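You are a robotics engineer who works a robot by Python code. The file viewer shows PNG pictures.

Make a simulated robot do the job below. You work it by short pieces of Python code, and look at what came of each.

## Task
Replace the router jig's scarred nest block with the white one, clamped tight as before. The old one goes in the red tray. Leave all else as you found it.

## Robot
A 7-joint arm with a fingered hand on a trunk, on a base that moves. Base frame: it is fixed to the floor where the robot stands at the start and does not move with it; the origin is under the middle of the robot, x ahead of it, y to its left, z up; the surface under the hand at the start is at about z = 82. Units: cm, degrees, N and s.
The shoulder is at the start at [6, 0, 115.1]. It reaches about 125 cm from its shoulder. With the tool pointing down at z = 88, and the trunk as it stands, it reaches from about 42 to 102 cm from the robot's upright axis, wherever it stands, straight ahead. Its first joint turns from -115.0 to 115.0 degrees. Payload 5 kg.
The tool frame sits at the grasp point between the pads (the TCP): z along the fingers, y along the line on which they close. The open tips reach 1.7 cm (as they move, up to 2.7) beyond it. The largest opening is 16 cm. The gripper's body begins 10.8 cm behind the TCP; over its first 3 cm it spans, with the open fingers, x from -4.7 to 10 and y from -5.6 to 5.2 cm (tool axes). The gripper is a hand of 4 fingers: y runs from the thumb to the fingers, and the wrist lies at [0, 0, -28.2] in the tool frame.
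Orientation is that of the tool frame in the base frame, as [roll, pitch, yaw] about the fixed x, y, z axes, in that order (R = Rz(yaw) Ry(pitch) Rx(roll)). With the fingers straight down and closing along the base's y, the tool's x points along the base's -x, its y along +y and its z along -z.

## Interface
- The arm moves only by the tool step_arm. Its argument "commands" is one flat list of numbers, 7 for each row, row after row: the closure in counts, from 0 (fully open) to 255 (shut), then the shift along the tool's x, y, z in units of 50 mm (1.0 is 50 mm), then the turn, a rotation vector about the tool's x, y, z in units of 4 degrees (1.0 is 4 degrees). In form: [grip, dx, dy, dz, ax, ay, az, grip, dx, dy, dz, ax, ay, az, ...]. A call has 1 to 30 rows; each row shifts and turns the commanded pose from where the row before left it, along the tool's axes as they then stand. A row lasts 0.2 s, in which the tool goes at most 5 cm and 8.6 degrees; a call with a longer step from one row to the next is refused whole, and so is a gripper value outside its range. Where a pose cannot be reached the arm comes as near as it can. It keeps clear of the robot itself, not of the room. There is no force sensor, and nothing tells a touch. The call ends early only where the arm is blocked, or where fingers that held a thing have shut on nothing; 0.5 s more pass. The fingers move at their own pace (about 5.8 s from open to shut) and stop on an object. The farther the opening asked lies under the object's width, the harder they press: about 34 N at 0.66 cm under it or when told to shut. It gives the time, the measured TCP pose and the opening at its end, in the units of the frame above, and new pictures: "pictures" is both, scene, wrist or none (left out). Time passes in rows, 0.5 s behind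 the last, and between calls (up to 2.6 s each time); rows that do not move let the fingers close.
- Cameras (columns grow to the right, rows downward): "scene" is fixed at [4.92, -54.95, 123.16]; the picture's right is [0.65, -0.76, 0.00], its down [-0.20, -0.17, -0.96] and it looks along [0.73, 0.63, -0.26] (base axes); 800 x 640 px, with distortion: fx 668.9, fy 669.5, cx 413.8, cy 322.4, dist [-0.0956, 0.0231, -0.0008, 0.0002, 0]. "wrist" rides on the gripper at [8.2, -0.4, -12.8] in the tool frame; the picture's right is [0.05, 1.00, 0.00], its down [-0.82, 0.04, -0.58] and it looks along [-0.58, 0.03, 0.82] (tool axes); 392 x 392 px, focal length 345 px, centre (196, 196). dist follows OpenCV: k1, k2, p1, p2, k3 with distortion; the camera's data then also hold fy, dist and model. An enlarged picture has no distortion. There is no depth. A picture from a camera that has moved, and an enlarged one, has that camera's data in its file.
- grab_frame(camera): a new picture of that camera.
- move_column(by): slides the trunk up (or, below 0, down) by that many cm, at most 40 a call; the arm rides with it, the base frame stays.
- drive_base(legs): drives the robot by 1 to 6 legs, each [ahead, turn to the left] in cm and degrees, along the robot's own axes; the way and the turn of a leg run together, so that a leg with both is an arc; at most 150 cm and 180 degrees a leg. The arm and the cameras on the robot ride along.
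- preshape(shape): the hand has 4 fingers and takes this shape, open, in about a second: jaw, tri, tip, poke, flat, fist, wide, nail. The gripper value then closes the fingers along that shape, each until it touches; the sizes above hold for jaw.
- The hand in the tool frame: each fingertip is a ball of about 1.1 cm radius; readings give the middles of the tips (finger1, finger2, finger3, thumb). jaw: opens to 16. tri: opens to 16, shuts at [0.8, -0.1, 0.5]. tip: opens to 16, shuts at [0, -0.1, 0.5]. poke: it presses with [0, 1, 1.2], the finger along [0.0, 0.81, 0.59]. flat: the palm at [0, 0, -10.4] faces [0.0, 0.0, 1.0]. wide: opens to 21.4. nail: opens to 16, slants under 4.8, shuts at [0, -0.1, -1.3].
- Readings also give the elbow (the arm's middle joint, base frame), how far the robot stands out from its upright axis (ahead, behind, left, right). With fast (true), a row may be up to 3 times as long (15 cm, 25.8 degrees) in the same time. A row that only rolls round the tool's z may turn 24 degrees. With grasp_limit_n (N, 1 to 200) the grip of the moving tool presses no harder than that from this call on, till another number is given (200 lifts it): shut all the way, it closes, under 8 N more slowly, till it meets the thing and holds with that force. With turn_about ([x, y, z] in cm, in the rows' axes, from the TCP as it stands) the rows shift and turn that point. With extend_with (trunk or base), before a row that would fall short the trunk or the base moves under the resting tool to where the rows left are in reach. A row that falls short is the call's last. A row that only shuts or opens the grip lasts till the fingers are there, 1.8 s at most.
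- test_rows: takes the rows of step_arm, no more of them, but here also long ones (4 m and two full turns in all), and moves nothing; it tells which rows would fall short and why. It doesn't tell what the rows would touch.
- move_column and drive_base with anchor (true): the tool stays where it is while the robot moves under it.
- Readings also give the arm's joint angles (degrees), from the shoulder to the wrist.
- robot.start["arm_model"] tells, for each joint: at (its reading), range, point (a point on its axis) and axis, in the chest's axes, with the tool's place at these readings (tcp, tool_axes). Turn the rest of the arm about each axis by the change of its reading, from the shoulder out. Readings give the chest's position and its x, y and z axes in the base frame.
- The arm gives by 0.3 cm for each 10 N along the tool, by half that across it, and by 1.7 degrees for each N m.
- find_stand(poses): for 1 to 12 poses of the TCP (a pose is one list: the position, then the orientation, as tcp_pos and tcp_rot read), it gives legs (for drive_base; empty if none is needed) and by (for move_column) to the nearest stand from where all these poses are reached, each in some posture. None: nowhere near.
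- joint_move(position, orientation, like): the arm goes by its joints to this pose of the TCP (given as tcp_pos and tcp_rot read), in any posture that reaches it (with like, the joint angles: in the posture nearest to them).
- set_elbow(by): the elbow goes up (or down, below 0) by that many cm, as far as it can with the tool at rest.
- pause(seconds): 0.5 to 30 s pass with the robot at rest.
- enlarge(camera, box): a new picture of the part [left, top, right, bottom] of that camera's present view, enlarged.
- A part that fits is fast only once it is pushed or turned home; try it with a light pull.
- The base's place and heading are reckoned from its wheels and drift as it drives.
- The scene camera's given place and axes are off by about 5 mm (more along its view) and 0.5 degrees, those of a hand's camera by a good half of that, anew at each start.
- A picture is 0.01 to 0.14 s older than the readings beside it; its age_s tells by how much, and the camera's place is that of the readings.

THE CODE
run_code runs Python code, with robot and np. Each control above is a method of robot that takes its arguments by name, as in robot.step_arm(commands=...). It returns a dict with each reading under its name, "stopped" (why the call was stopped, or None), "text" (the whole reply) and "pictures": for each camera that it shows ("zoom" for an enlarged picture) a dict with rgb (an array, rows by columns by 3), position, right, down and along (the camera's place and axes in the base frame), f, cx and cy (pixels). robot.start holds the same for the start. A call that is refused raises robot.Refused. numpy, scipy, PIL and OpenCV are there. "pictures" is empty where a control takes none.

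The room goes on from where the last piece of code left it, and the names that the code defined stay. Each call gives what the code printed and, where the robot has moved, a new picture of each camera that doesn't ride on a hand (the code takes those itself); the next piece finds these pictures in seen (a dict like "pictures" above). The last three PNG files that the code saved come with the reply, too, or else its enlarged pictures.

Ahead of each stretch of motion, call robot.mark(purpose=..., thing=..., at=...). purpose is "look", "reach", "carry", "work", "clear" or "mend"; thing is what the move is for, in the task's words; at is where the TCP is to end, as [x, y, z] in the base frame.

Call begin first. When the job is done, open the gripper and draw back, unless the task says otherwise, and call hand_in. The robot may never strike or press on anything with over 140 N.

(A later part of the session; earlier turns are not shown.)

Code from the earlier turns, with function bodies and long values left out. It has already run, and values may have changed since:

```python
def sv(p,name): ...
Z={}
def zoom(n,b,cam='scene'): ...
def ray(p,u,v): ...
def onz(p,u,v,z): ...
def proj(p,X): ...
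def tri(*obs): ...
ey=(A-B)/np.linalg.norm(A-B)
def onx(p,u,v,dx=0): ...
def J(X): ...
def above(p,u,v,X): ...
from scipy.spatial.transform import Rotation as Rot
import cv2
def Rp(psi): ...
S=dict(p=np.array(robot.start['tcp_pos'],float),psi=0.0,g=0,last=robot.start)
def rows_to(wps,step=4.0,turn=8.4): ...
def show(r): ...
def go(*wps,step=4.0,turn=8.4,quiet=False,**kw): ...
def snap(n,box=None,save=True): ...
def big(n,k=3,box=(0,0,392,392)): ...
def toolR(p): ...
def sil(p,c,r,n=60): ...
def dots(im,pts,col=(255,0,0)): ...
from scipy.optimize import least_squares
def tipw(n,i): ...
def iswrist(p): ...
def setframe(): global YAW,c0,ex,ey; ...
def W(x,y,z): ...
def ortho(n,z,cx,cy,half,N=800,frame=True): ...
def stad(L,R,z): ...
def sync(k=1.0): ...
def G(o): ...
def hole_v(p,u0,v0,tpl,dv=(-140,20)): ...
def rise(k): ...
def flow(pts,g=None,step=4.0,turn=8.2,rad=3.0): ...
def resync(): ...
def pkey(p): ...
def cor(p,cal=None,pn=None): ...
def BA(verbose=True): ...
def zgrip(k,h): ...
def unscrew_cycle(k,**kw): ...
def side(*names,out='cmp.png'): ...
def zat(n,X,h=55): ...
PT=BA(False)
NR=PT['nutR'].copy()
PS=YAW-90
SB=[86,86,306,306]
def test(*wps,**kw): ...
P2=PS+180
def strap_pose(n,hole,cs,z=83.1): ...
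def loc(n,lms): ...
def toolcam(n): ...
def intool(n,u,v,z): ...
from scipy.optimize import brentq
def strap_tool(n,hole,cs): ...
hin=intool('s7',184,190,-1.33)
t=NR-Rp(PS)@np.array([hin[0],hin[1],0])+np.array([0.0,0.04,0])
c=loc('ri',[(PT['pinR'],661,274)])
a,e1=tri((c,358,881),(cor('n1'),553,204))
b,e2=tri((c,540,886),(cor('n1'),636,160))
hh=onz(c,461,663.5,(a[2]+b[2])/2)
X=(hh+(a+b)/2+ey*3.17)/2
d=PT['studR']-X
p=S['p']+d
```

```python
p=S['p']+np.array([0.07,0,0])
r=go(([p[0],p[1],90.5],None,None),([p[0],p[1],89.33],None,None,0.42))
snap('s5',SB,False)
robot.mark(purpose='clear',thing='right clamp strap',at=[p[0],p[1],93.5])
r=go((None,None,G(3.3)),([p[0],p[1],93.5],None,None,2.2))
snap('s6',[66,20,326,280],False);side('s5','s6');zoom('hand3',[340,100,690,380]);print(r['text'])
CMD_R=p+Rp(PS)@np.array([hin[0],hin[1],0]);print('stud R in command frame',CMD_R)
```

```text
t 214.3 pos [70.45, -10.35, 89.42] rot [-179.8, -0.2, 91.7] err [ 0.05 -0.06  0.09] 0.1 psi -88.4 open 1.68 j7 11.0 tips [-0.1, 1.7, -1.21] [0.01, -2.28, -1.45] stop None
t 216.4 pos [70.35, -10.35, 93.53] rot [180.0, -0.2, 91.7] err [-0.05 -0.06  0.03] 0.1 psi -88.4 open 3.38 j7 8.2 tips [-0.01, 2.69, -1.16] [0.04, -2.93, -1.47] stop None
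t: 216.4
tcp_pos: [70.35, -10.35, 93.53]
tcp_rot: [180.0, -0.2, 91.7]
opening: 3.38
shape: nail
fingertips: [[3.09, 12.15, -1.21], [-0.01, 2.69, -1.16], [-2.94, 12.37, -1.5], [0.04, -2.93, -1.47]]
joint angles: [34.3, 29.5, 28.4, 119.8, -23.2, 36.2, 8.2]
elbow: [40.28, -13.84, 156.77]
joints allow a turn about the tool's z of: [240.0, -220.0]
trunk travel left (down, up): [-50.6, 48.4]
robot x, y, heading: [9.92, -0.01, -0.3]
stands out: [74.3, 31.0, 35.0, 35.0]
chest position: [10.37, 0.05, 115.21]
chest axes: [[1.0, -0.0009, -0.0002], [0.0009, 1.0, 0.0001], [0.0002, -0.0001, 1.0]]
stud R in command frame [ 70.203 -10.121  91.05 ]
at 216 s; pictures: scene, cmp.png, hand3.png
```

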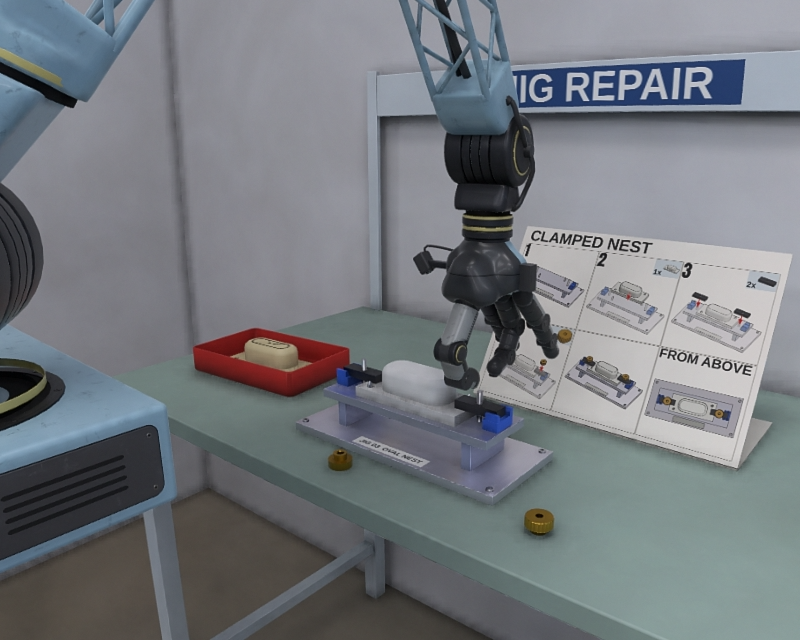

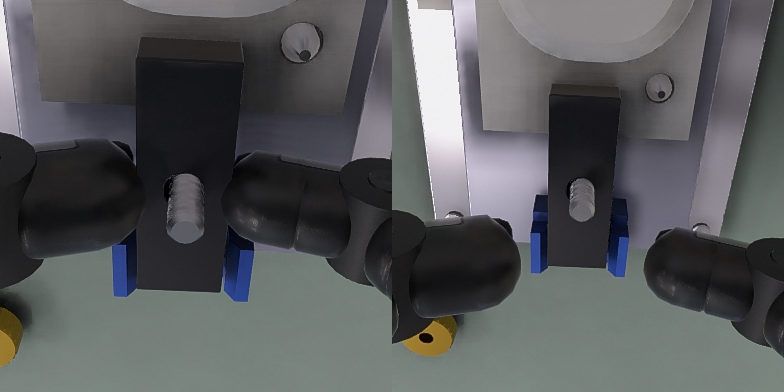

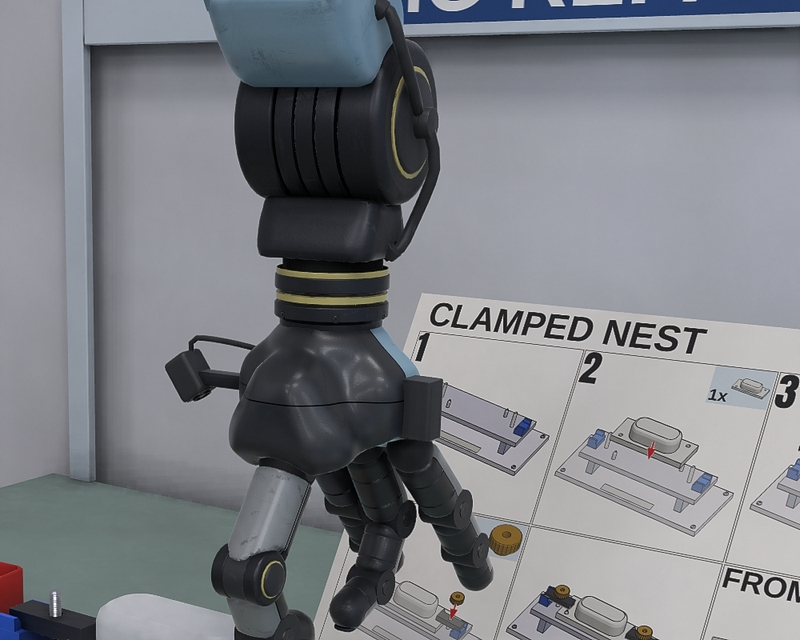

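```python
AM=robot.start['arm_model']
def fk(q,chest):
    R=np.eye(3);t=np.zeros(3);pts=[]
    for i in range(7):
        pt=np.array(AM['point'][i]);pts.append(R@pt+t+chest)
        Ri=Rot.from_rotvec(np.array(AM['axis'][i])*np.radians(q[i]-AM['at'][i])).as_matrix()
        t=t+R@(pt-Ri@pt);R=R@Ri
    return R@np.array(AM['tcp'])+t+chest,R@np.array(AM['tool_axes']).T,np.array(pts)
q0=np.array(S['last']['joint angles']);CH=np.array(S['last']['chest position']);print(fk(q0,CH)[:2])
RG=np.array(AM['range'])
def ik(P,R,chest,q,w=0.002):
    def f(x):
        p,r,_=fk(x,chest);return np.r_[p-P,np.degrees(Rot.from_matrix(r@R.T).as_rotvec())*.5,w*(x-q),0.01*np.maximum(0,12-np.minimum(x-RG[:,0],RG[:,1]-x))]
    s=least_squares(f,np.clip(q,RG[:,0]+.1,RG[:,1]-.1),bounds=(RG[:,0],RG[:,1]));return s.x,np.linalg.norm(s.fun[:6])
def Rh(az,e,up):
    """fingers toward azimuth az, wrist raised by e, camera up or down"""
    z=np.array([np.cos(np.radians(az))*np.cos(np.radians(e)),np.sin(np.radians(az))*np.cos(np.radians(e)),-np.sin(np.radians(e))])
    y=np.cross(z,[0,0,1. if up else -1.]);y/=np.linalg.norm(y);return np.array([np.cross(y,z),y,z]).T
for ch in ([10.2,0,115],[10.2,0,130],[0,0,115],[-10,0,115]):
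    print('chest',ch)
    for nm,P,R in [('R az75 up',[70.3,-10,91.3],Rh(75,-5,1)),('R az45 up',[70.3,-10,91.3],Rh(45,-5,1)),('R az45 dn',[70.3,-10,93.5],Rh(45,5,0)),('L az-25 dn',[69.7,10,93.5],Rh(-25,5,0)),('L az-50 dn',[69.7,10,93.5],Rh(-50,5,0)),('boss az0 up',[70,0,94.5],Rh(0,0,1))]:
        best=[]
        for j3 in (-70,0,70):
            for j7 in (-120,0,120):
                q,e=ik(np.array(P),R,np.array(ch),np.array([j3*.8,35,j3,125,0,-90,j7]));best.append((round(e,1),-np.minimum(q-RG[:,0],RG[:,1]-q).min(),q))
        b=sorted(best,key=lambda x:x[:2])[0];print('  ',nm,b[0],round(-b[1]),b[2].round(0))
```

```text
(array([ 70.636, -10.25 ,  93.705]), array([[-0.032,  0.999, -0.003],
       [ 0.999,  0.032,  0.002],
       [ 0.002, -0.003, -1.   ]]))
chest [10.2, 0, 115]
   R az75 up 0.0 24 [  48.   65.   12.  105. -118.  -91.  104.]
   R az45 up 0.0 22 [ 56.  63.  15. 125. -93. -81.  84.]
   R az45 dn 0.0 18 [ 58.  54.  18. 129. -92. -71. -92.]
   L az-25 dn 0.0 6 [ -21.   55.   17.  141.   58. -104.  -85.]
   L az-50 dn 0.0 21 [-57.  54. -16. 126.  97. -72. -92.]
   boss az0 up 2.5 0 [ -92.  129.  -55.  147.   42.  -60. -163.]
chest [10.2, 0, 130]
   R az75 up 0.0 20 [  42.   80.    4.   93. -116.  -95.   98.]
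   R az45 up 0.0 27 [ 49.  80.   7. 111. -92. -88.  79.]
   R az45 dn 0.0 29 [  49.   72.    8.  118.  -90.  -77. -100.]
   L az-25 dn 0.0 18 [-49.  74.  -9. 129.  67. -85. -66.]
   L az-50 dn 0.0 31 [-49.  71.  -7. 116.  95. -77. -84.]
   boss az0 up 0.0 11 [ 75. 112.  39. 136. -56. -78.  13.]
chest [0, 0, 115]
   R az75 up 0.0 21 [  40.   68.   10.   92. -112.  -94.  112.]
   R az45 up 0.0 33 [ 48.  64.  16. 114. -87. -80.  92.]
   R az45 dn 0.0 29 [ 49.  56.  17. 118. -86. -70. -84.]
   L az-25 dn 0.0 16 [-28.  52.   2. 131.  54. -88. -88.]
   L az-50 dn 0.0 32 [ -49.   56.  -16.  115.   93.  -72. -100.]
   boss az0 up 0.0 7 [ 80. 128.  71. 140. -29. -62. -20.]
chest [-10, 0, 115]
   R az75 up 0.0 18 [  33.   73.    7.   76. -104.  -97.  122.]
   R az45 up 0.0 39 [ 44.  67.  19. 102. -84. -76. 100.]
   R az45 dn 0.0 41 [ 41.  58.  15. 106. -83. -69. -75.]
   L az-25 dn 0.0 28 [-26.  54.  -2. 119.  51. -79. -95.]
   L az-50 dn 0.0 44 [ -41.   59.  -15.  103.   90.  -71. -108.]
   boss az0 up 0.0 19 [ 70. 132.  83. 128. -24. -56. -24.]
at 216 s; pictures: none, as the robot has not moved
```

```python
FN=PT['fallen']
robot.mark(purpose='mend',thing='left thumb nut, lying hub up',at=[FN[0],FN[1],81.8])
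p=S['p'].copy()
r=go(*flow([[p[0],p[1],96.5,PS+8],[FN[0]-0.05,FN[1],96.5,-20],[FN[0]-0.05,FN[1],88,8],[FN[0]-0.05,FN[1],84.6,8]],G(4.2),step=3.5,turn=8.3))
big('fn',2,(90,60,310,280));zat('n1',FN,55);
```

```text
t 219.5 pos [58.56, 3.5, 84.61] rot [-179.8, -0.1, -172.1] err [ 0.01 -0.05  0.01] -0.1 psi 8.0 open 3.93 j7 -37.5 tips [0.02, 3.07, -1.19] [-0.07, -3.37, -1.39] stop None
at 220 s; pictures: scene, fn.png, n1.png
```

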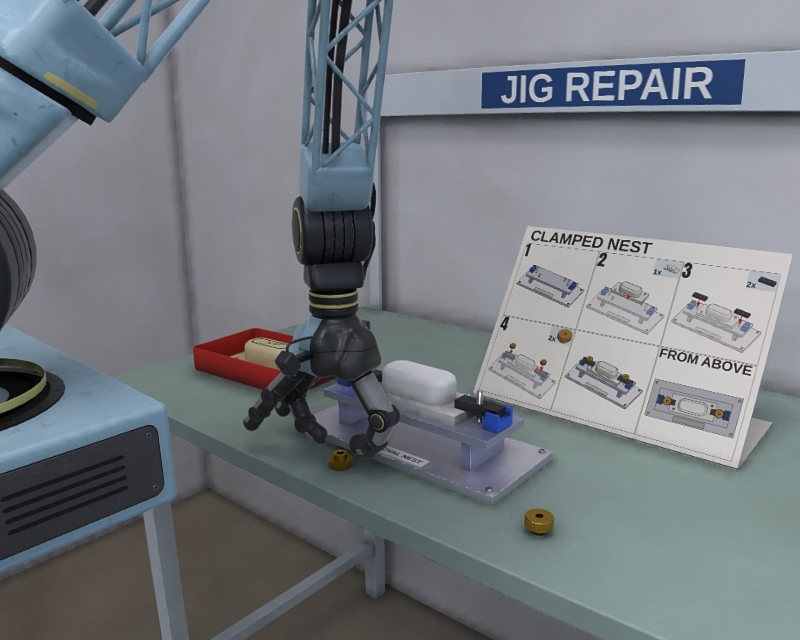

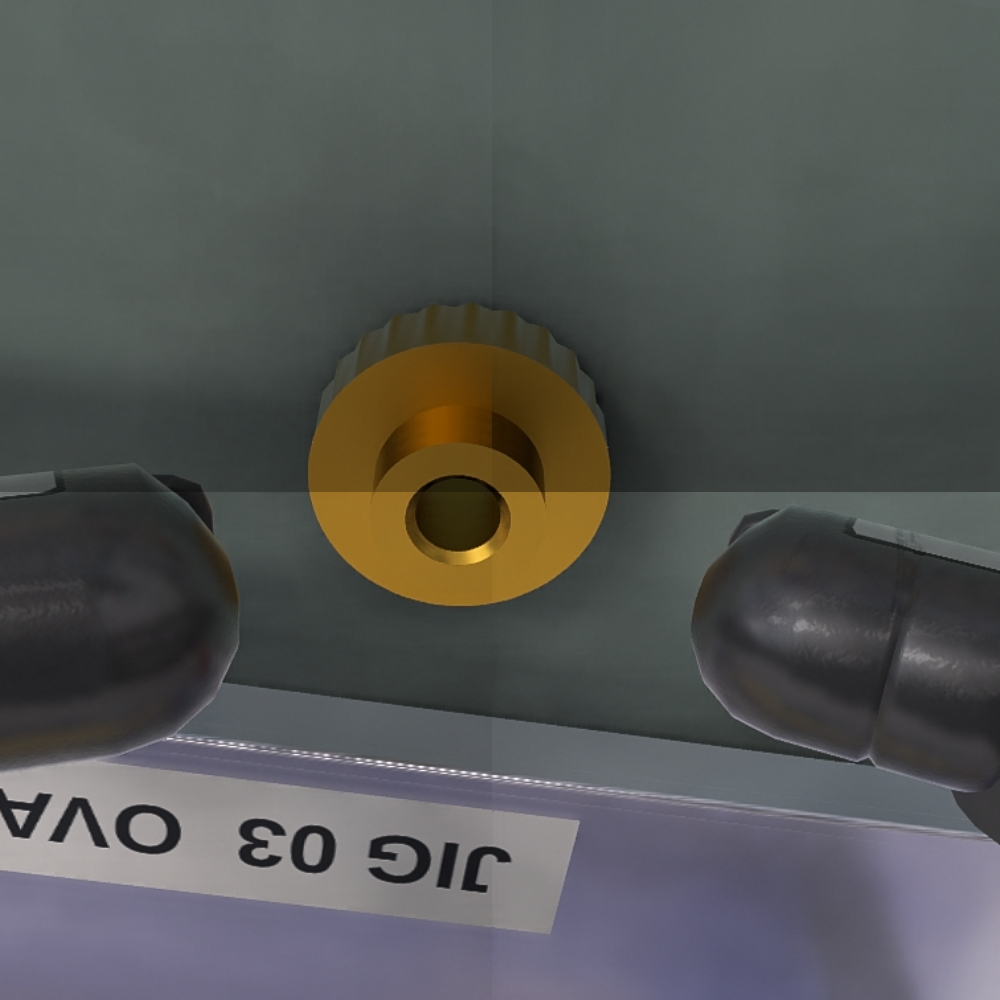

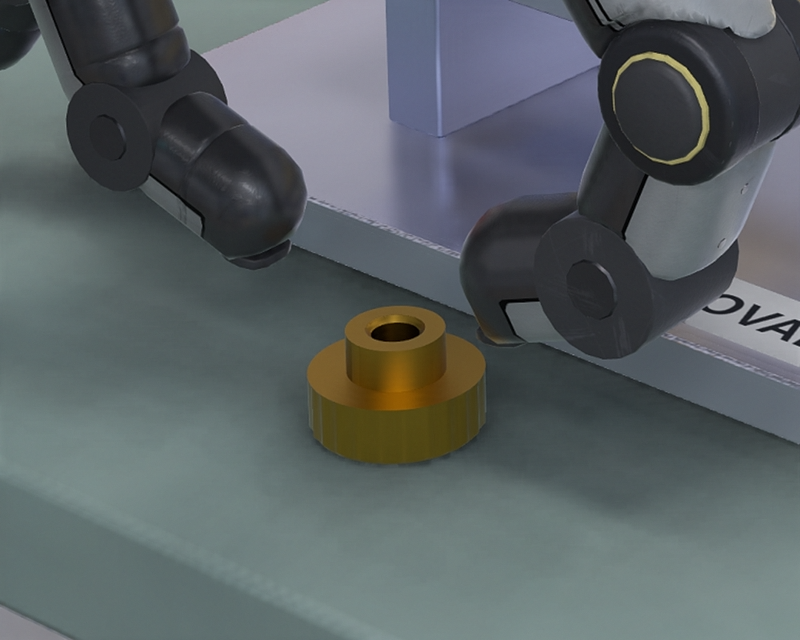

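```python
def circ_tool(n,pts,R=1.6):
    def f(x): return [np.linalg.norm(intool(n,u,v,x[2])[:2]-x[:2])-R for u,v in pts]
    s=least_squares(f,[0,0,0]);return s.x,s.fun
print(circ_tool('fn',[(308,473),(611,475),(460,342),(460,606)]))
X=intool('fn',458,519,0.82);print(X)
t=S['p']+Rp(S['psi'])@np.array([X[0],X[1]+0.12,0])
r=go(([t[0],t[1],82.6],None,None,1.0),([t[0],t[1],81.72],None,None,0.45),(None,None,255),grasp_limit_n=6)
NB=[116,110,276,270]
snap('f1',NB,False);print(r['fingertips'])
r=go((S['p']+[0,0,1.8],None,None,0.6))
snap('f2',NB,False);side('f1','f2');zat('n1',FN,55);print(r['fingertips'])
```

```text
(array([-0.142, -0.145,  1.401]), array([-0.002, -0.002,  0.002,  0.001]))
[-0.252 -0.149  0.82 ]
t 222.3 pos [58.72, 3.7, 81.87] rot [179.6, -0.2, -172.1] err [-0.08  0.14  0.15] -0.1 psi 8.0 open 2.79 j7 -33.5 tips [-0.03, 2.34, -1.22] [0.01, -2.66, -1.37] stop None
[[3.08, 11.67, -0.9], [-0.03, 2.34, -1.22], [-3.02, 11.8, -0.85], [0.01, -2.66, -1.37]]
t 223.4 pos [58.85, 3.53, 83.64] rot [-180.0, -0.1, -172.1] err [ 0.05 -0.03  0.12] -0.1 psi 8.0 open 2.63 j7 -36.7 tips [-0.03, 2.34, -1.22] [0.01, -2.66, -1.37] stop None
[[2.97, 9.61, 0.42], [-0.03, 2.34, -1.22], [-3.04, 9.87, 0.29], [0.01, -2.66, -1.37]]
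at 223 s; pictures: scene, cmp.png, n1.png
```

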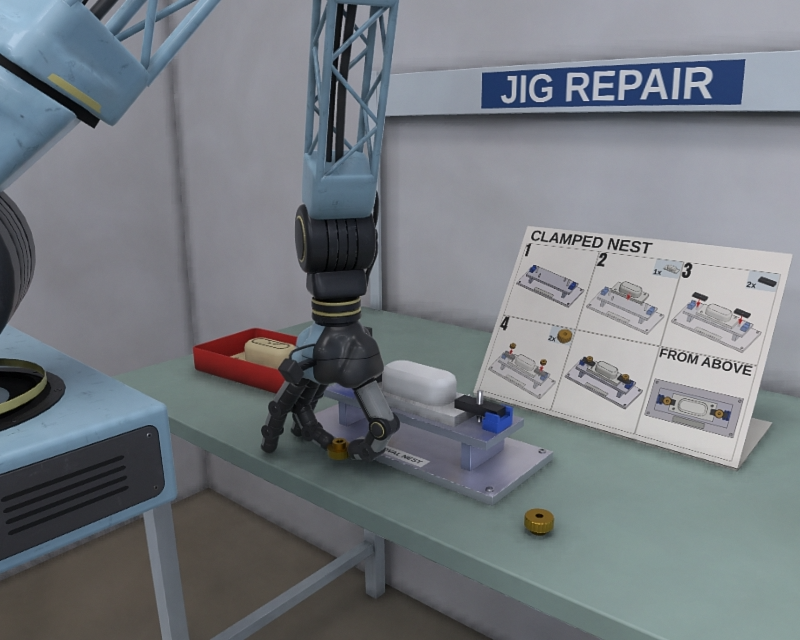

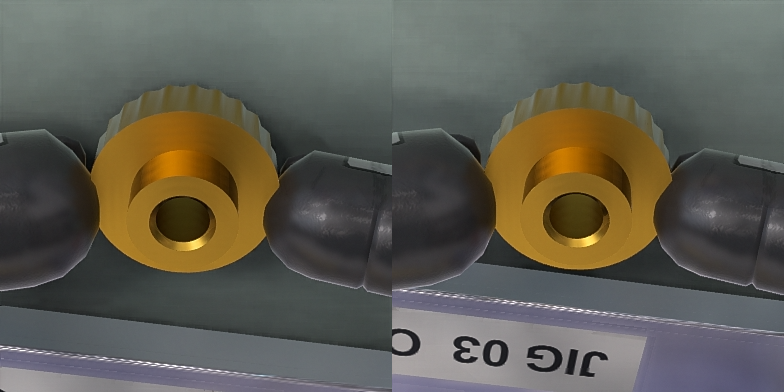

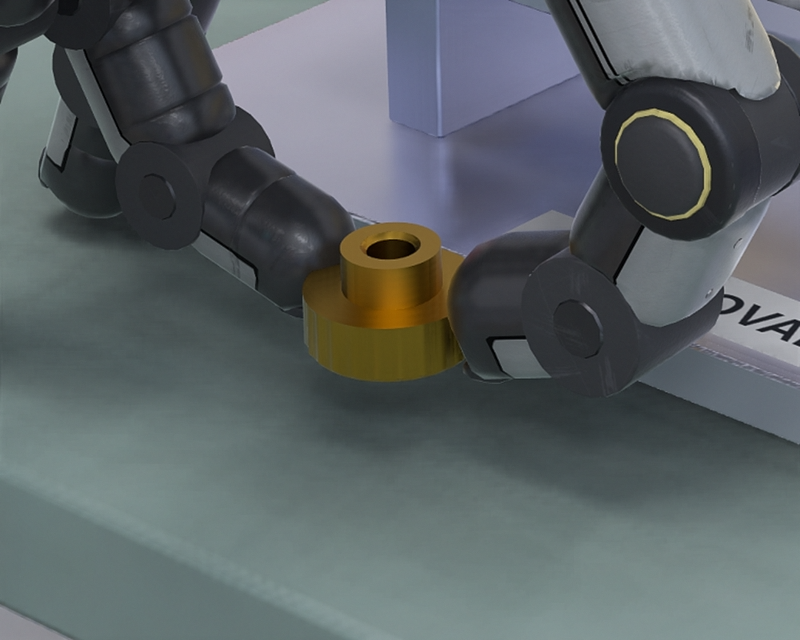

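```python
r=robot.pause(seconds=1.0);S['last']=r;print(r['opening'],r['stopped'])
snap('f3',NB,False);side('f1','f2','f3')
def shift(a,b,box=(110,120,260,280)):
    A=cv2.cvtColor(np.array(Z[a]['rgb'],np.uint8),cv2.COLOR_RGB2GRAY).astype(np.float32)[box[1]:box[3],box[0]:box[2]];B=cv2.cvtColor(np.array(Z[b]['rgb'],np.uint8),cv2.COLOR_RGB2GRAY).astype(np.float32)[box[1]:box[3],box[0]:box[2]]
    return cv2.phaseCorrelate(A,B,cv2.createHanningWindow(A.shape[::-1],cv2.CV_32F))
print(shift('f1','f2'),shift('f2','f3'))
```

```text
2.63 None
((1.5911789358046207, -3.7252315095924047), 0.877212334950765) ((0.018505133985030398, -0.01771327632856412), 0.9879487442970276)
at 224 s; pictures: scene, cmp.png
```

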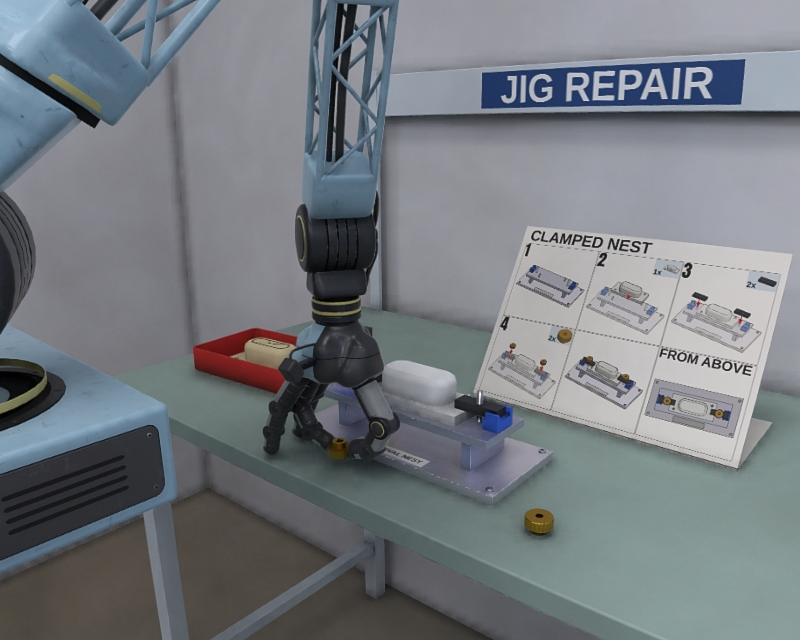

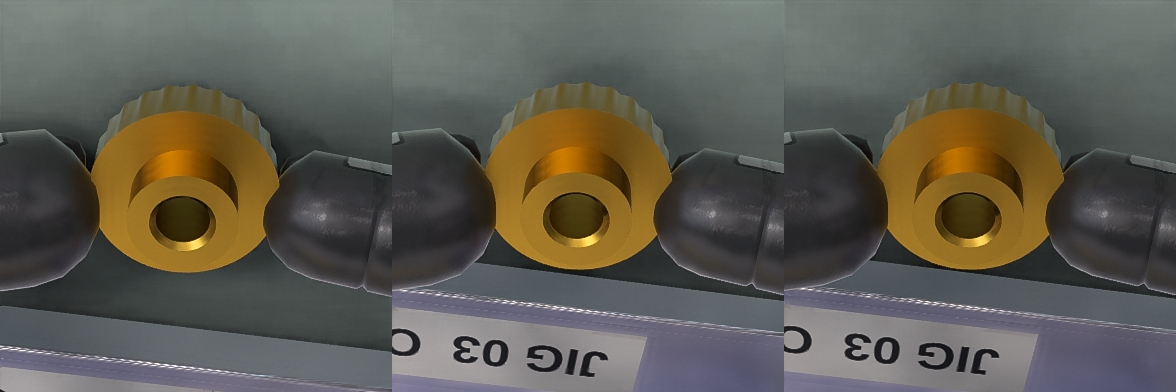

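```python
hin=intool('f3',184.5,218.5,-2.05);print(hin,circ_tool('f3',[(186,108),(186,270),(94,178),(278,180)]))
CMD_L=np.array([69.75,10.01,0])
t=CMD_L-Rp(P2)@np.array([hin[0],hin[1],0]);p=S['p'].copy()
robot.mark(purpose='mend',thing='left thumb nut: stand it on its stud to regrip it',at=[t[0],t[1],91])
r=go(([p[0],p[1],84.5],None,None),*flow(([p[0],p[1],84.5,8],[p[0],p[1],95.6,35],[t[0],t[1],95.6,P2-3],[t[0],t[1],93.5,P2]),step=2.0),([t[0],t[1],92.65],None,None))
big('fi',2,(70,20,330,280));zoom('n1',[320,330,410,402]);
```

```text
[ 0.367 -0.111 -2.05 ] (array([ 0.245, -0.093, -1.192]), array([ 0.045,  0.029, -0.039, -0.039]))
t 227.8 pos [69.67, 10.44, 92.74] rot [179.9, -0.2, -88.5] err [0.04 0.07 0.09] -0.1 psi 91.6 open 2.62 j7 -119.6 tips [-0.03, 2.34, -1.22] [0.01, -2.66, -1.37] stop None
at 228 s; pictures: scene, fi.png, n1.png
```

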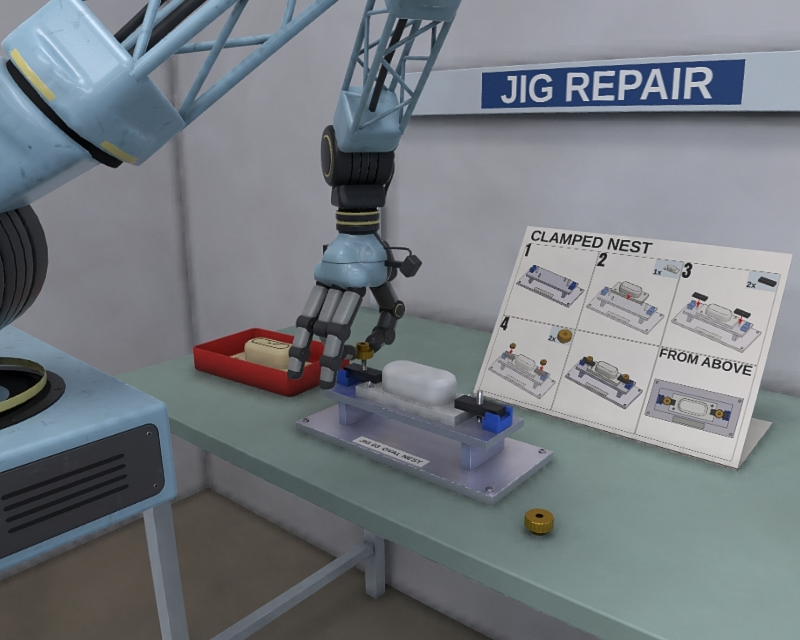

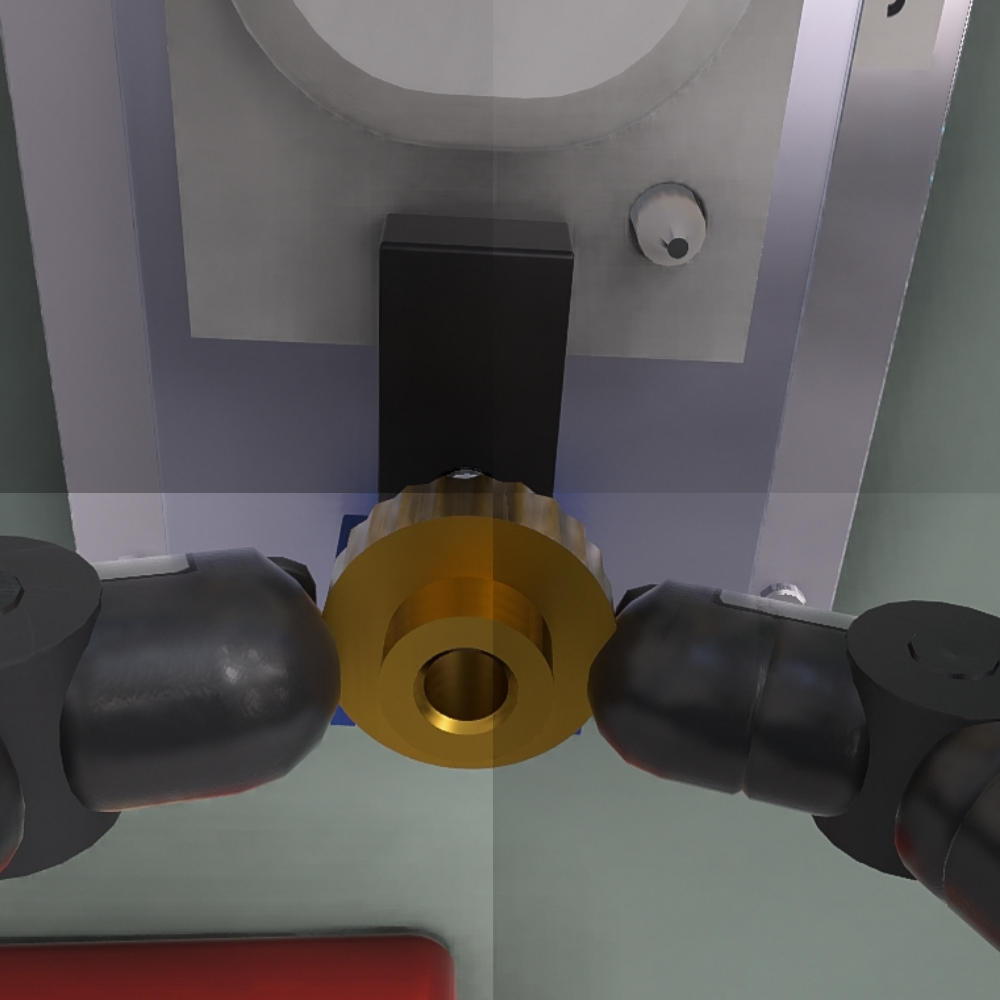

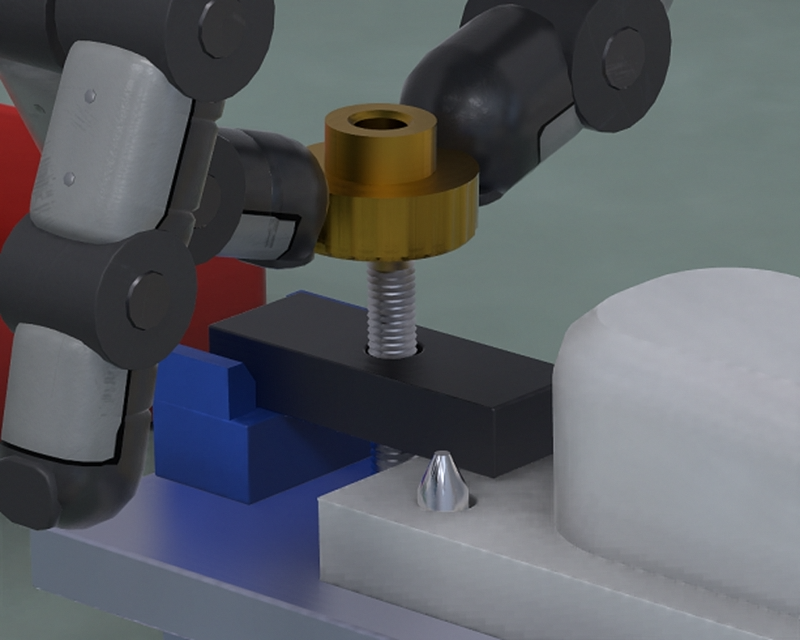

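```python
c=loc('fi',[(PT['pinL'],678,248)])
X,e=tri((c,466.5,691.5),(cor('n1'),381,120));print(X,e,J(X))
kn=np.mean([onz(c,u,v,X[2]-0.87) for u,v in [(471,516),(467,769)]],0);print('knob',J(kn))
STL=W(0,10.0,92.38);d=STL-X;d[2]=0;print(d);assert np.linalg.norm(d)<0.4
p=S['p']+d;gap=X[2]-1.95-92.38;print('gap',gap)
r=go(([p[0],p[1],p[2]-gap+0.1],None,None),([p[0],p[1],p[2]-gap-0.35],None,None,0.15))
snap('f4',NB,False);side('f3','f4');zoom('n2',[320,330,410,402]);print(shift('f3','f4'))
```

```text
cam shift [-0.28  0.11  0.  ]
[69.67 10.07 94.67] [0.0, 0.0] [-0.07 10.1  94.67]
knob [-0.08 10.19 93.8 ]
[ 0.069 -0.101  0.   ]
gap 0.3400000000000034
t 229.0 pos [69.76, 10.17, 92.01] rot [179.9, 0.1, -88.5] err [ 0.06 -0.1   0.05] -0.1 psi 91.6 open 2.62 j7 -119.5 tips [-0.03, 2.34, -1.22] [0.01, -2.66, -1.37] stop None
((-0.1775660988088532, -0.08355903594569725), 0.5159863289197286)
at 229 s; pictures: scene, cmp.png, n2.png
```

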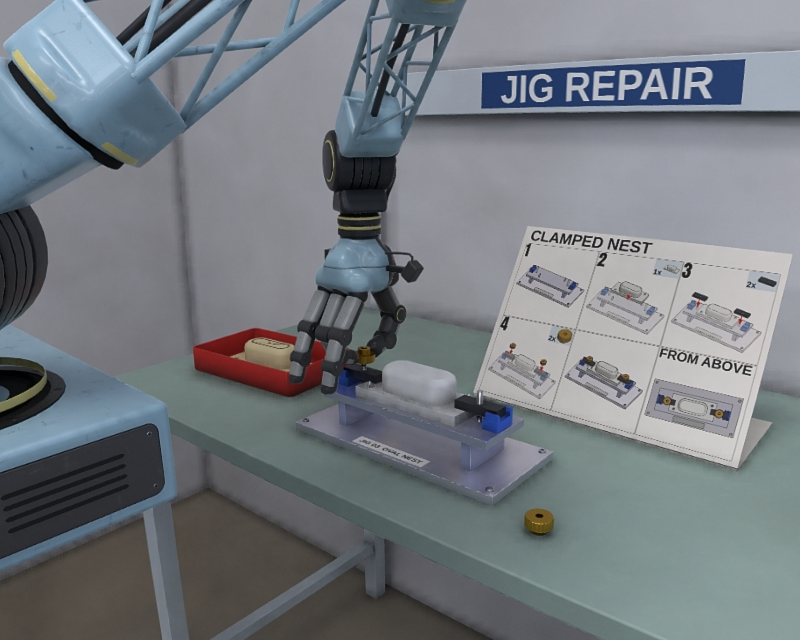

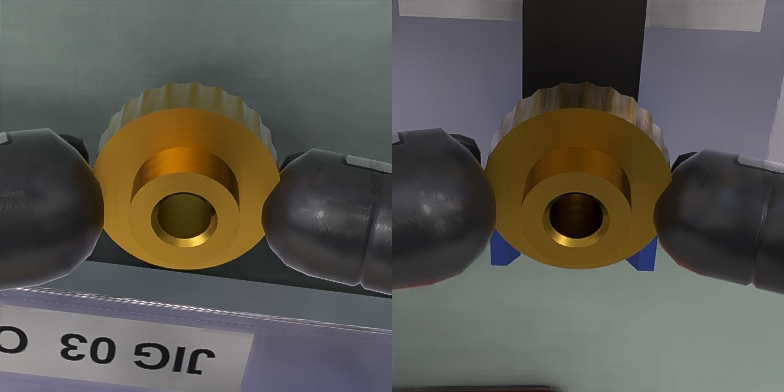

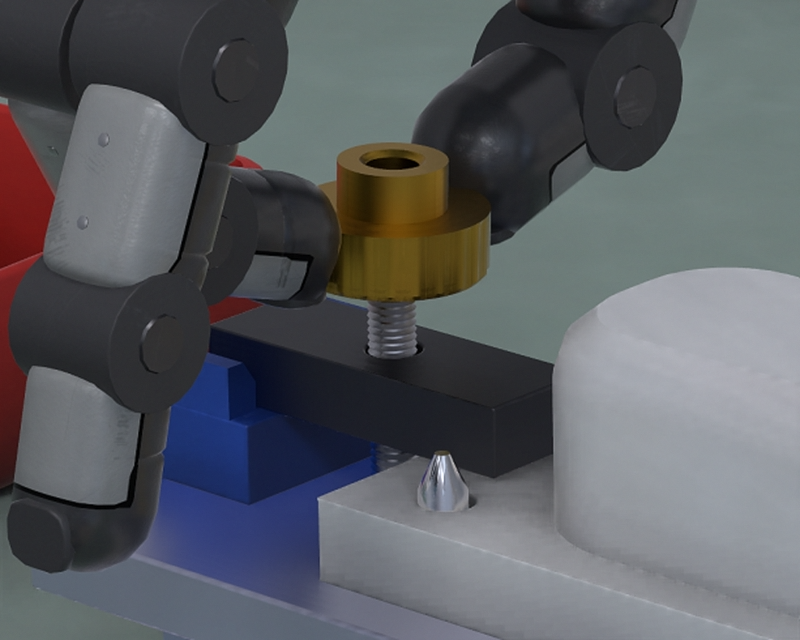

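```python
p=S['p'].copy()
r=go((p-[0,0,0.65],None,None,0.22),(None,None,G(4.3)),([p[0],p[1],97],None,None,2.0))
zoom('n2',[320,330,410,402]);big('fj',2,(70,20,330,280));
```

```text
t 231.8 pos [69.79, 10.25, 97.14] rot [180.0, 0.0, -88.5] err [ 0.09 -0.02  0.14] -0.1 psi 91.6 open 4.23 j7 -122.9 tips [-0.13, 3.25, -1.15] [0.0, -3.33, -1.36] stop None
at 232 s; pictures: scene, n2.png, fj.png
```

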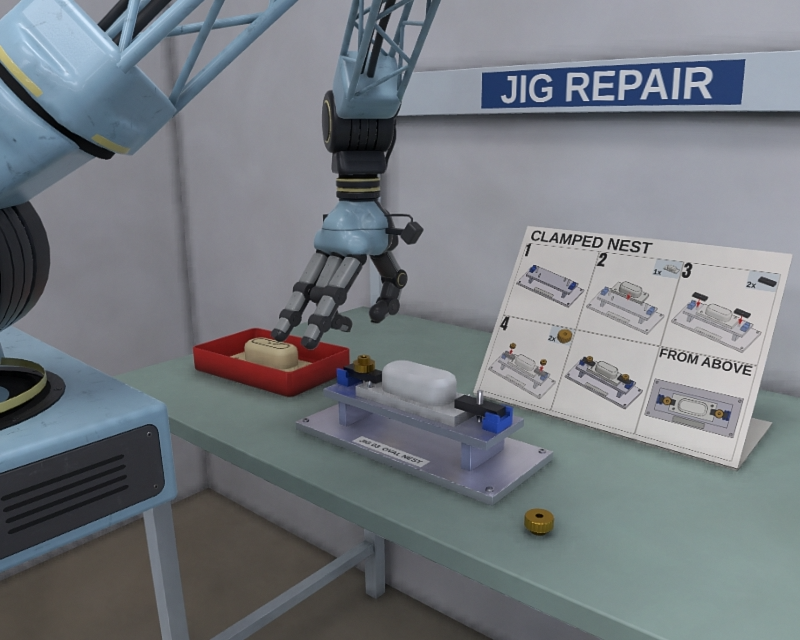

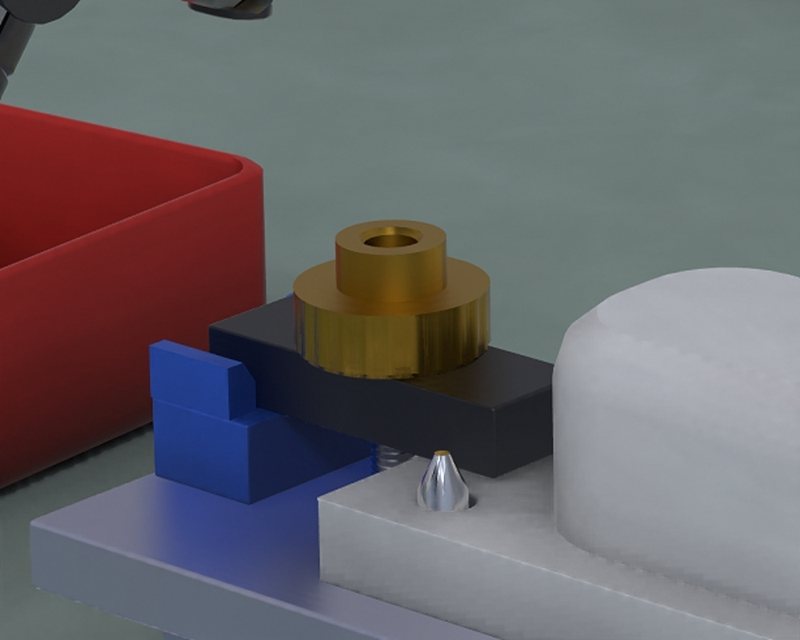

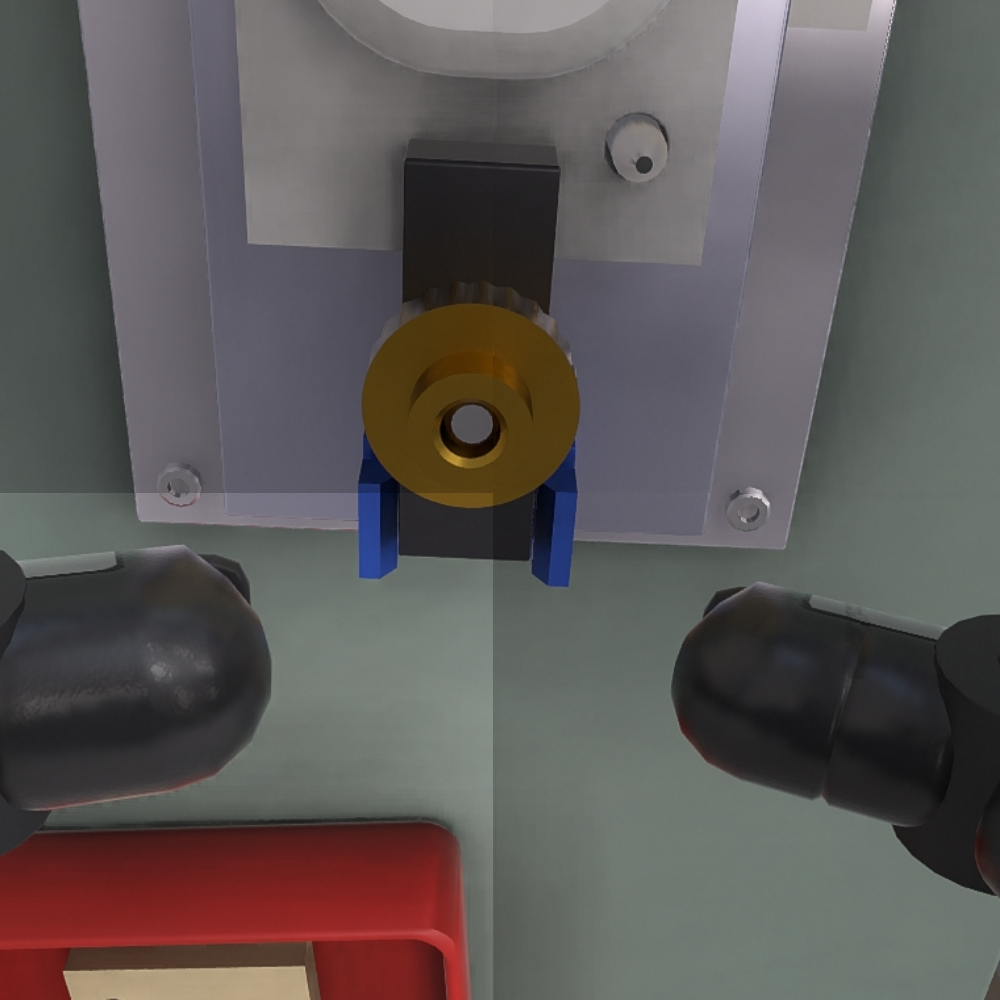

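```python
S['R']=Rp(S['psi'])
def rowsR(wps,step=3.0,turn=8.3):
    p=S['p'].copy();R=S['R'].copy();g=S['g'];rows=[];poses=[]
    for w in wps:
        P=p if w[0] is None else np.array(w[0],float);RR=R if w[1] is None else w[1];g=g if w[2] is None else w[2]
        st=w[3] if len(w)>3 and w[3] else step;tn=w[4] if len(w)>4 else turn
        rv=np.degrees(Rot.from_matrix(R.T@RR).as_rotvec())
        n=int(max(1,np.ceil(np.linalg.norm(P-p)/st-1e-9),np.ceil(np.linalg.norm(rv)/tn-1e-9)));dp=(P-p)/n;dR=Rot.from_rotvec(np.radians(rv/n)).as_matrix()
        for i in range(n):
            rows.append([g,*np.round(R.T@dp/5,7),*np.round(rv/n/4,7)]);R=R@dR;p=p+dp;poses.append((p.copy(),R.copy()))
    return rows,p,R,g,poses
def goR(*wps,**kw):
    rows,p,R,g,_=rowsR(wps)
    for i in range(0,len(rows),30):
        r=robot.step_arm(commands=[float(x) for row in rows[i:i+30] for x in row],**kw);S['last']=r
        if r['stopped']: print(r['text']);S['g']=g;raise RuntimeError('stopped')
    S.update(p=p,R=R,g=g);Rm=Rot.from_euler('xyz',r['tcp_rot'],degrees=True).as_matrix()
    print(r['t'],r['tcp_pos'],'err',(np.array(r['tcp_pos'])-p).round(2),np.degrees(Rot.from_matrix(Rm@R.T).as_rotvec()).round(2),r['opening'],r['joint angles'],r['fingertips']);return r
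def testR(*wps):
    rows,p,R,g,poses=rowsR(wps);print(len(rows),robot.test_rows(commands=[float(x) for row in rows[:30] for x in row])['text'])
    q=np.array(S['last']['joint angles']);ch=np.array(S['last']['chest position'])
    for i,(P,R) in enumerate(poses):
        q,e=ik(P,R,ch,q,0.01)
        if i%4==0 or i==len(poses)-1: print(i,q.round(0),round(e,2),'elbow',fk(q,ch)[2][3].round(0),'wrist',fk(q,ch)[2][5].round(1))
CP=np.array([0,-0.1,-1.3])
RU=Rh(-65+YAW,-4,1);RD=Rh(-65+YAW,4,0)
def at(X,R): return np.array(X,float)-R@CP
KN_=np.array([CMD_L[0],CMD_L[1],91.27])
path=[(at(KN_+[0,0,7.5],RU),RU,None),(at(KN_+[0,0,3.2],RU),None,None,1.5)]
testR(*path)
def rz(R,a): return R@Rot.from_euler('z',a,degrees=True).as_matrix()
big_=[(at(KN_+[0,0,7.5],RU),RU,None,50,35),(at(KN_,RU),None,None,50),(at([66,18,99],RU),rz(RU,30),None,50,50),(None,rz(RU,150),None,50,40),(at(KN_+[0,0,2],RD),RD,None,50,50)]
testR(*big_)
```

```text
15 every row is in reach
fingertips at the last pose, as now bent (base frame): [[58.3, 4.7, 97.6], [66.9, 8.4, 94.6], [58.9, 4.2, 91.6], [72.7, 11.6, 94.6]]
0 [  37.   43.   67.  120.  -58.   59. -119.] 0.0 elbow [ 47. -18. 150.] wrist [ 68.8  13.9 125.1]
4 [  14.   42.   54.  121.  -73.   79. -106.] 0.0 elbow [ 51.  -5. 151.] wrist [ 64.3  26.6 119.6]
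8 [ -5.  50.  40. 120. -83. 102. -98.] 0.0 elbow [ 56.   6. 145.] wrist [ 60.   33.8 107.7]
12 [-22.  57.  20. 118. -86. 111. -95.] 0.0 elbow [ 56.  18. 139.] wrist [57.6 33.9 95.5]
14 [-25.  60.  16. 116. -84. 108. -94.] 0.0 elbow [ 56.  21. 137.] wrist [57.6 33.9 92.6]
9 every row is in reach
fingertips at the last pose, as now bent (base frame): [[80.9, 16.0, 90.4], [72.8, 11.4, 93.4], [80.9, 15.2, 96.4], [66.8, 8.6, 93.4]]
0 [  21.   42.   59.  121.  -70.   74. -108.] 0.01 elbow [ 50.  -9. 151.] wrist [ 65.5  23.8 121.7]
4 [-31.  56.  21. 115. -77. 113. -67.] 0.01 elbow [ 53.  24. 140.] wrist [53.9 41.9 97.1]
8 [-36.  55.   4. 117. -79.  91.  83.] 0.01 elbow [ 51.  26. 140.] wrist [57.8 34.  95.1]
at 232 s; pictures: scene
```

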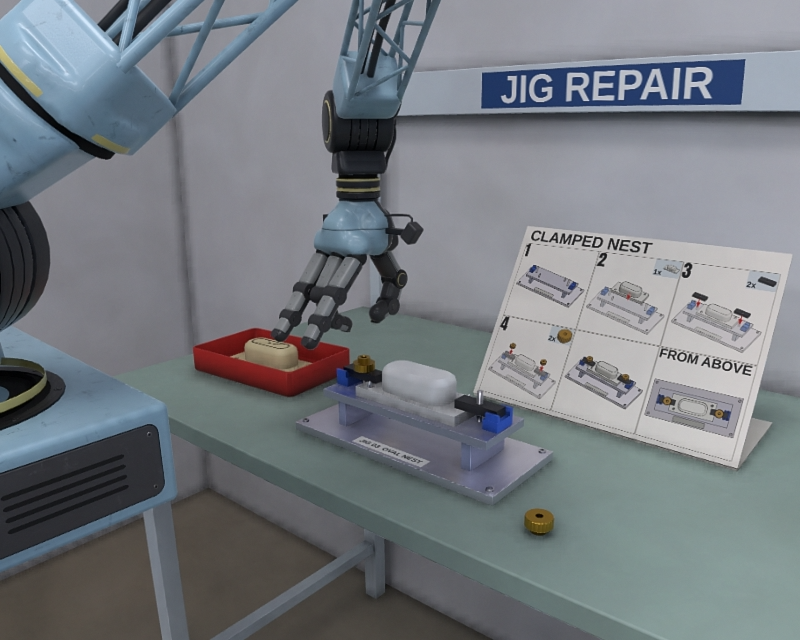

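```python
robot.mark(purpose='mend',thing='left thumb nut: regrip it with a level hand',at=[float(v) for v in at(KN_,RU)])
r=goR(*path)
big('hz');zoom('n2',[280,310,430,430]);
```

```text
235.4 [70.28, 8.84, 94.65] err [0.04 0.03 0.09] [-0.14  0.06 -0.15] 4.24 [-33.8, 58.0, 6.2, 116.2, -80.5, 100.3, -95.0] [[2.96, 12.36, -1.5], [-0.13, 3.25, -1.15], [-2.93, 12.11, -1.16], [0.0, -3.33, -1.36]]
at 235 s; pictures: scene, hz.png, n2.png
```

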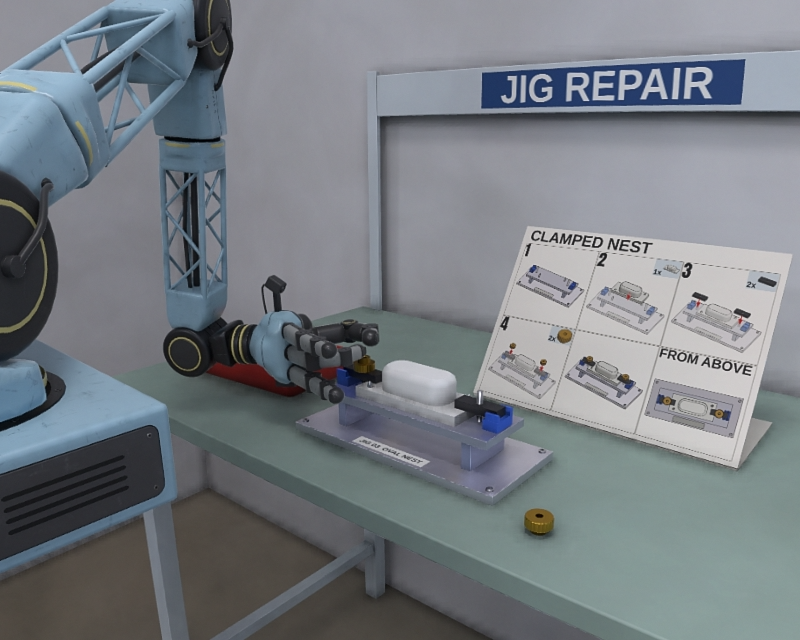

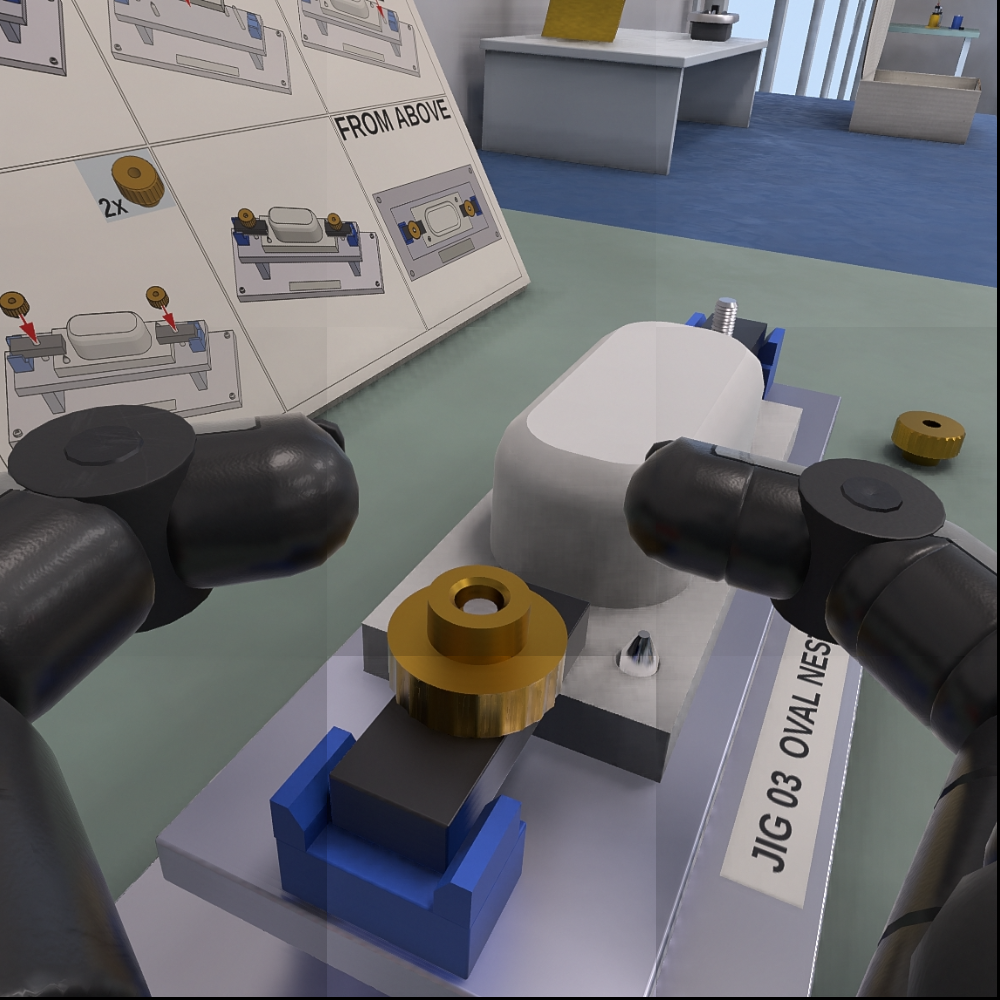

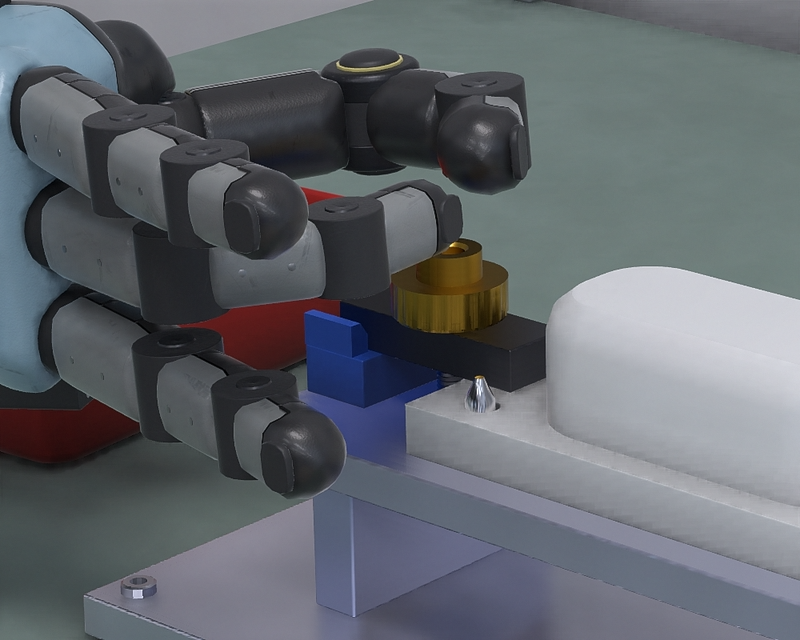

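```python
def pnp(n,lms):
    """true tool pose from landmarks; the commanded pose is the prior"""
    t=toolcam(n)
    def cam(x):
        R=Rot.from_rotvec(np.radians(x[3:])).as_matrix()@S['R'];P=S['p']+x[:3];c=dict(t)
        c.update(position=P+R@t['position'],right=R@t['right'],down=R@t['down'],along=R@t['along']);return c,P,R
    def f(x):
        c=cam(x)[0];return np.r_[np.ravel([(proj(c,X)-[u,v])*((X-c['position'])@c['along'])/c['f']/0.04 for X,u,v in lms]),x[:3]/0.3,x[3:]/0.25]
    s=least_squares(f,np.zeros(6));print('pnp',s.x.round(2),np.abs(s.fun).max().round(1));return cam(s.x)
c,P,R=pnp('hz',[(PT['pinL'],643,634),(PT['studR'],725,300),(STL,480,605),(np.array([62,-24.02,83.85]),932,423),(PT['dBL'],157,836),(PT['dFR'],840,397)])
hub=onz(c,479,592,92.67);print('hub',hub,'pinch',P+R@CP)
d=np.array([hub[0],hub[1],91.33])-(P+R@CP);print(d)
r=goR((S['p']+d+[0,0,1.2],None,None,1.1),(S['p']+d,None,None,0.6))
big('hz2',2,(80,90,310,320));zoom('n2',[280,310,430,430]);
```

```text
pnp [-0.14  0.01  0.16 -0.06 -0.15  0.08] 1.7
hub [69.738  9.953 92.67 ] pinch [69.61  10.017 94.629]
[ 0.128 -0.064 -3.299]
236.7 [70.44, 8.89, 91.44] err [0.07 0.15 0.18] [-0.05  0.09 -0.14] 4.24 [-36.9, 61.6, 2.6, 114.1, -79.1, 97.1, -93.9] [[2.96, 12.36, -1.5], [-0.13, 3.25, -1.15], [-2.93, 12.11, -1.16], [0.0, -3.33, -1.36]]
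at 237 s; pictures: scene, hz2.png, n2.png
```

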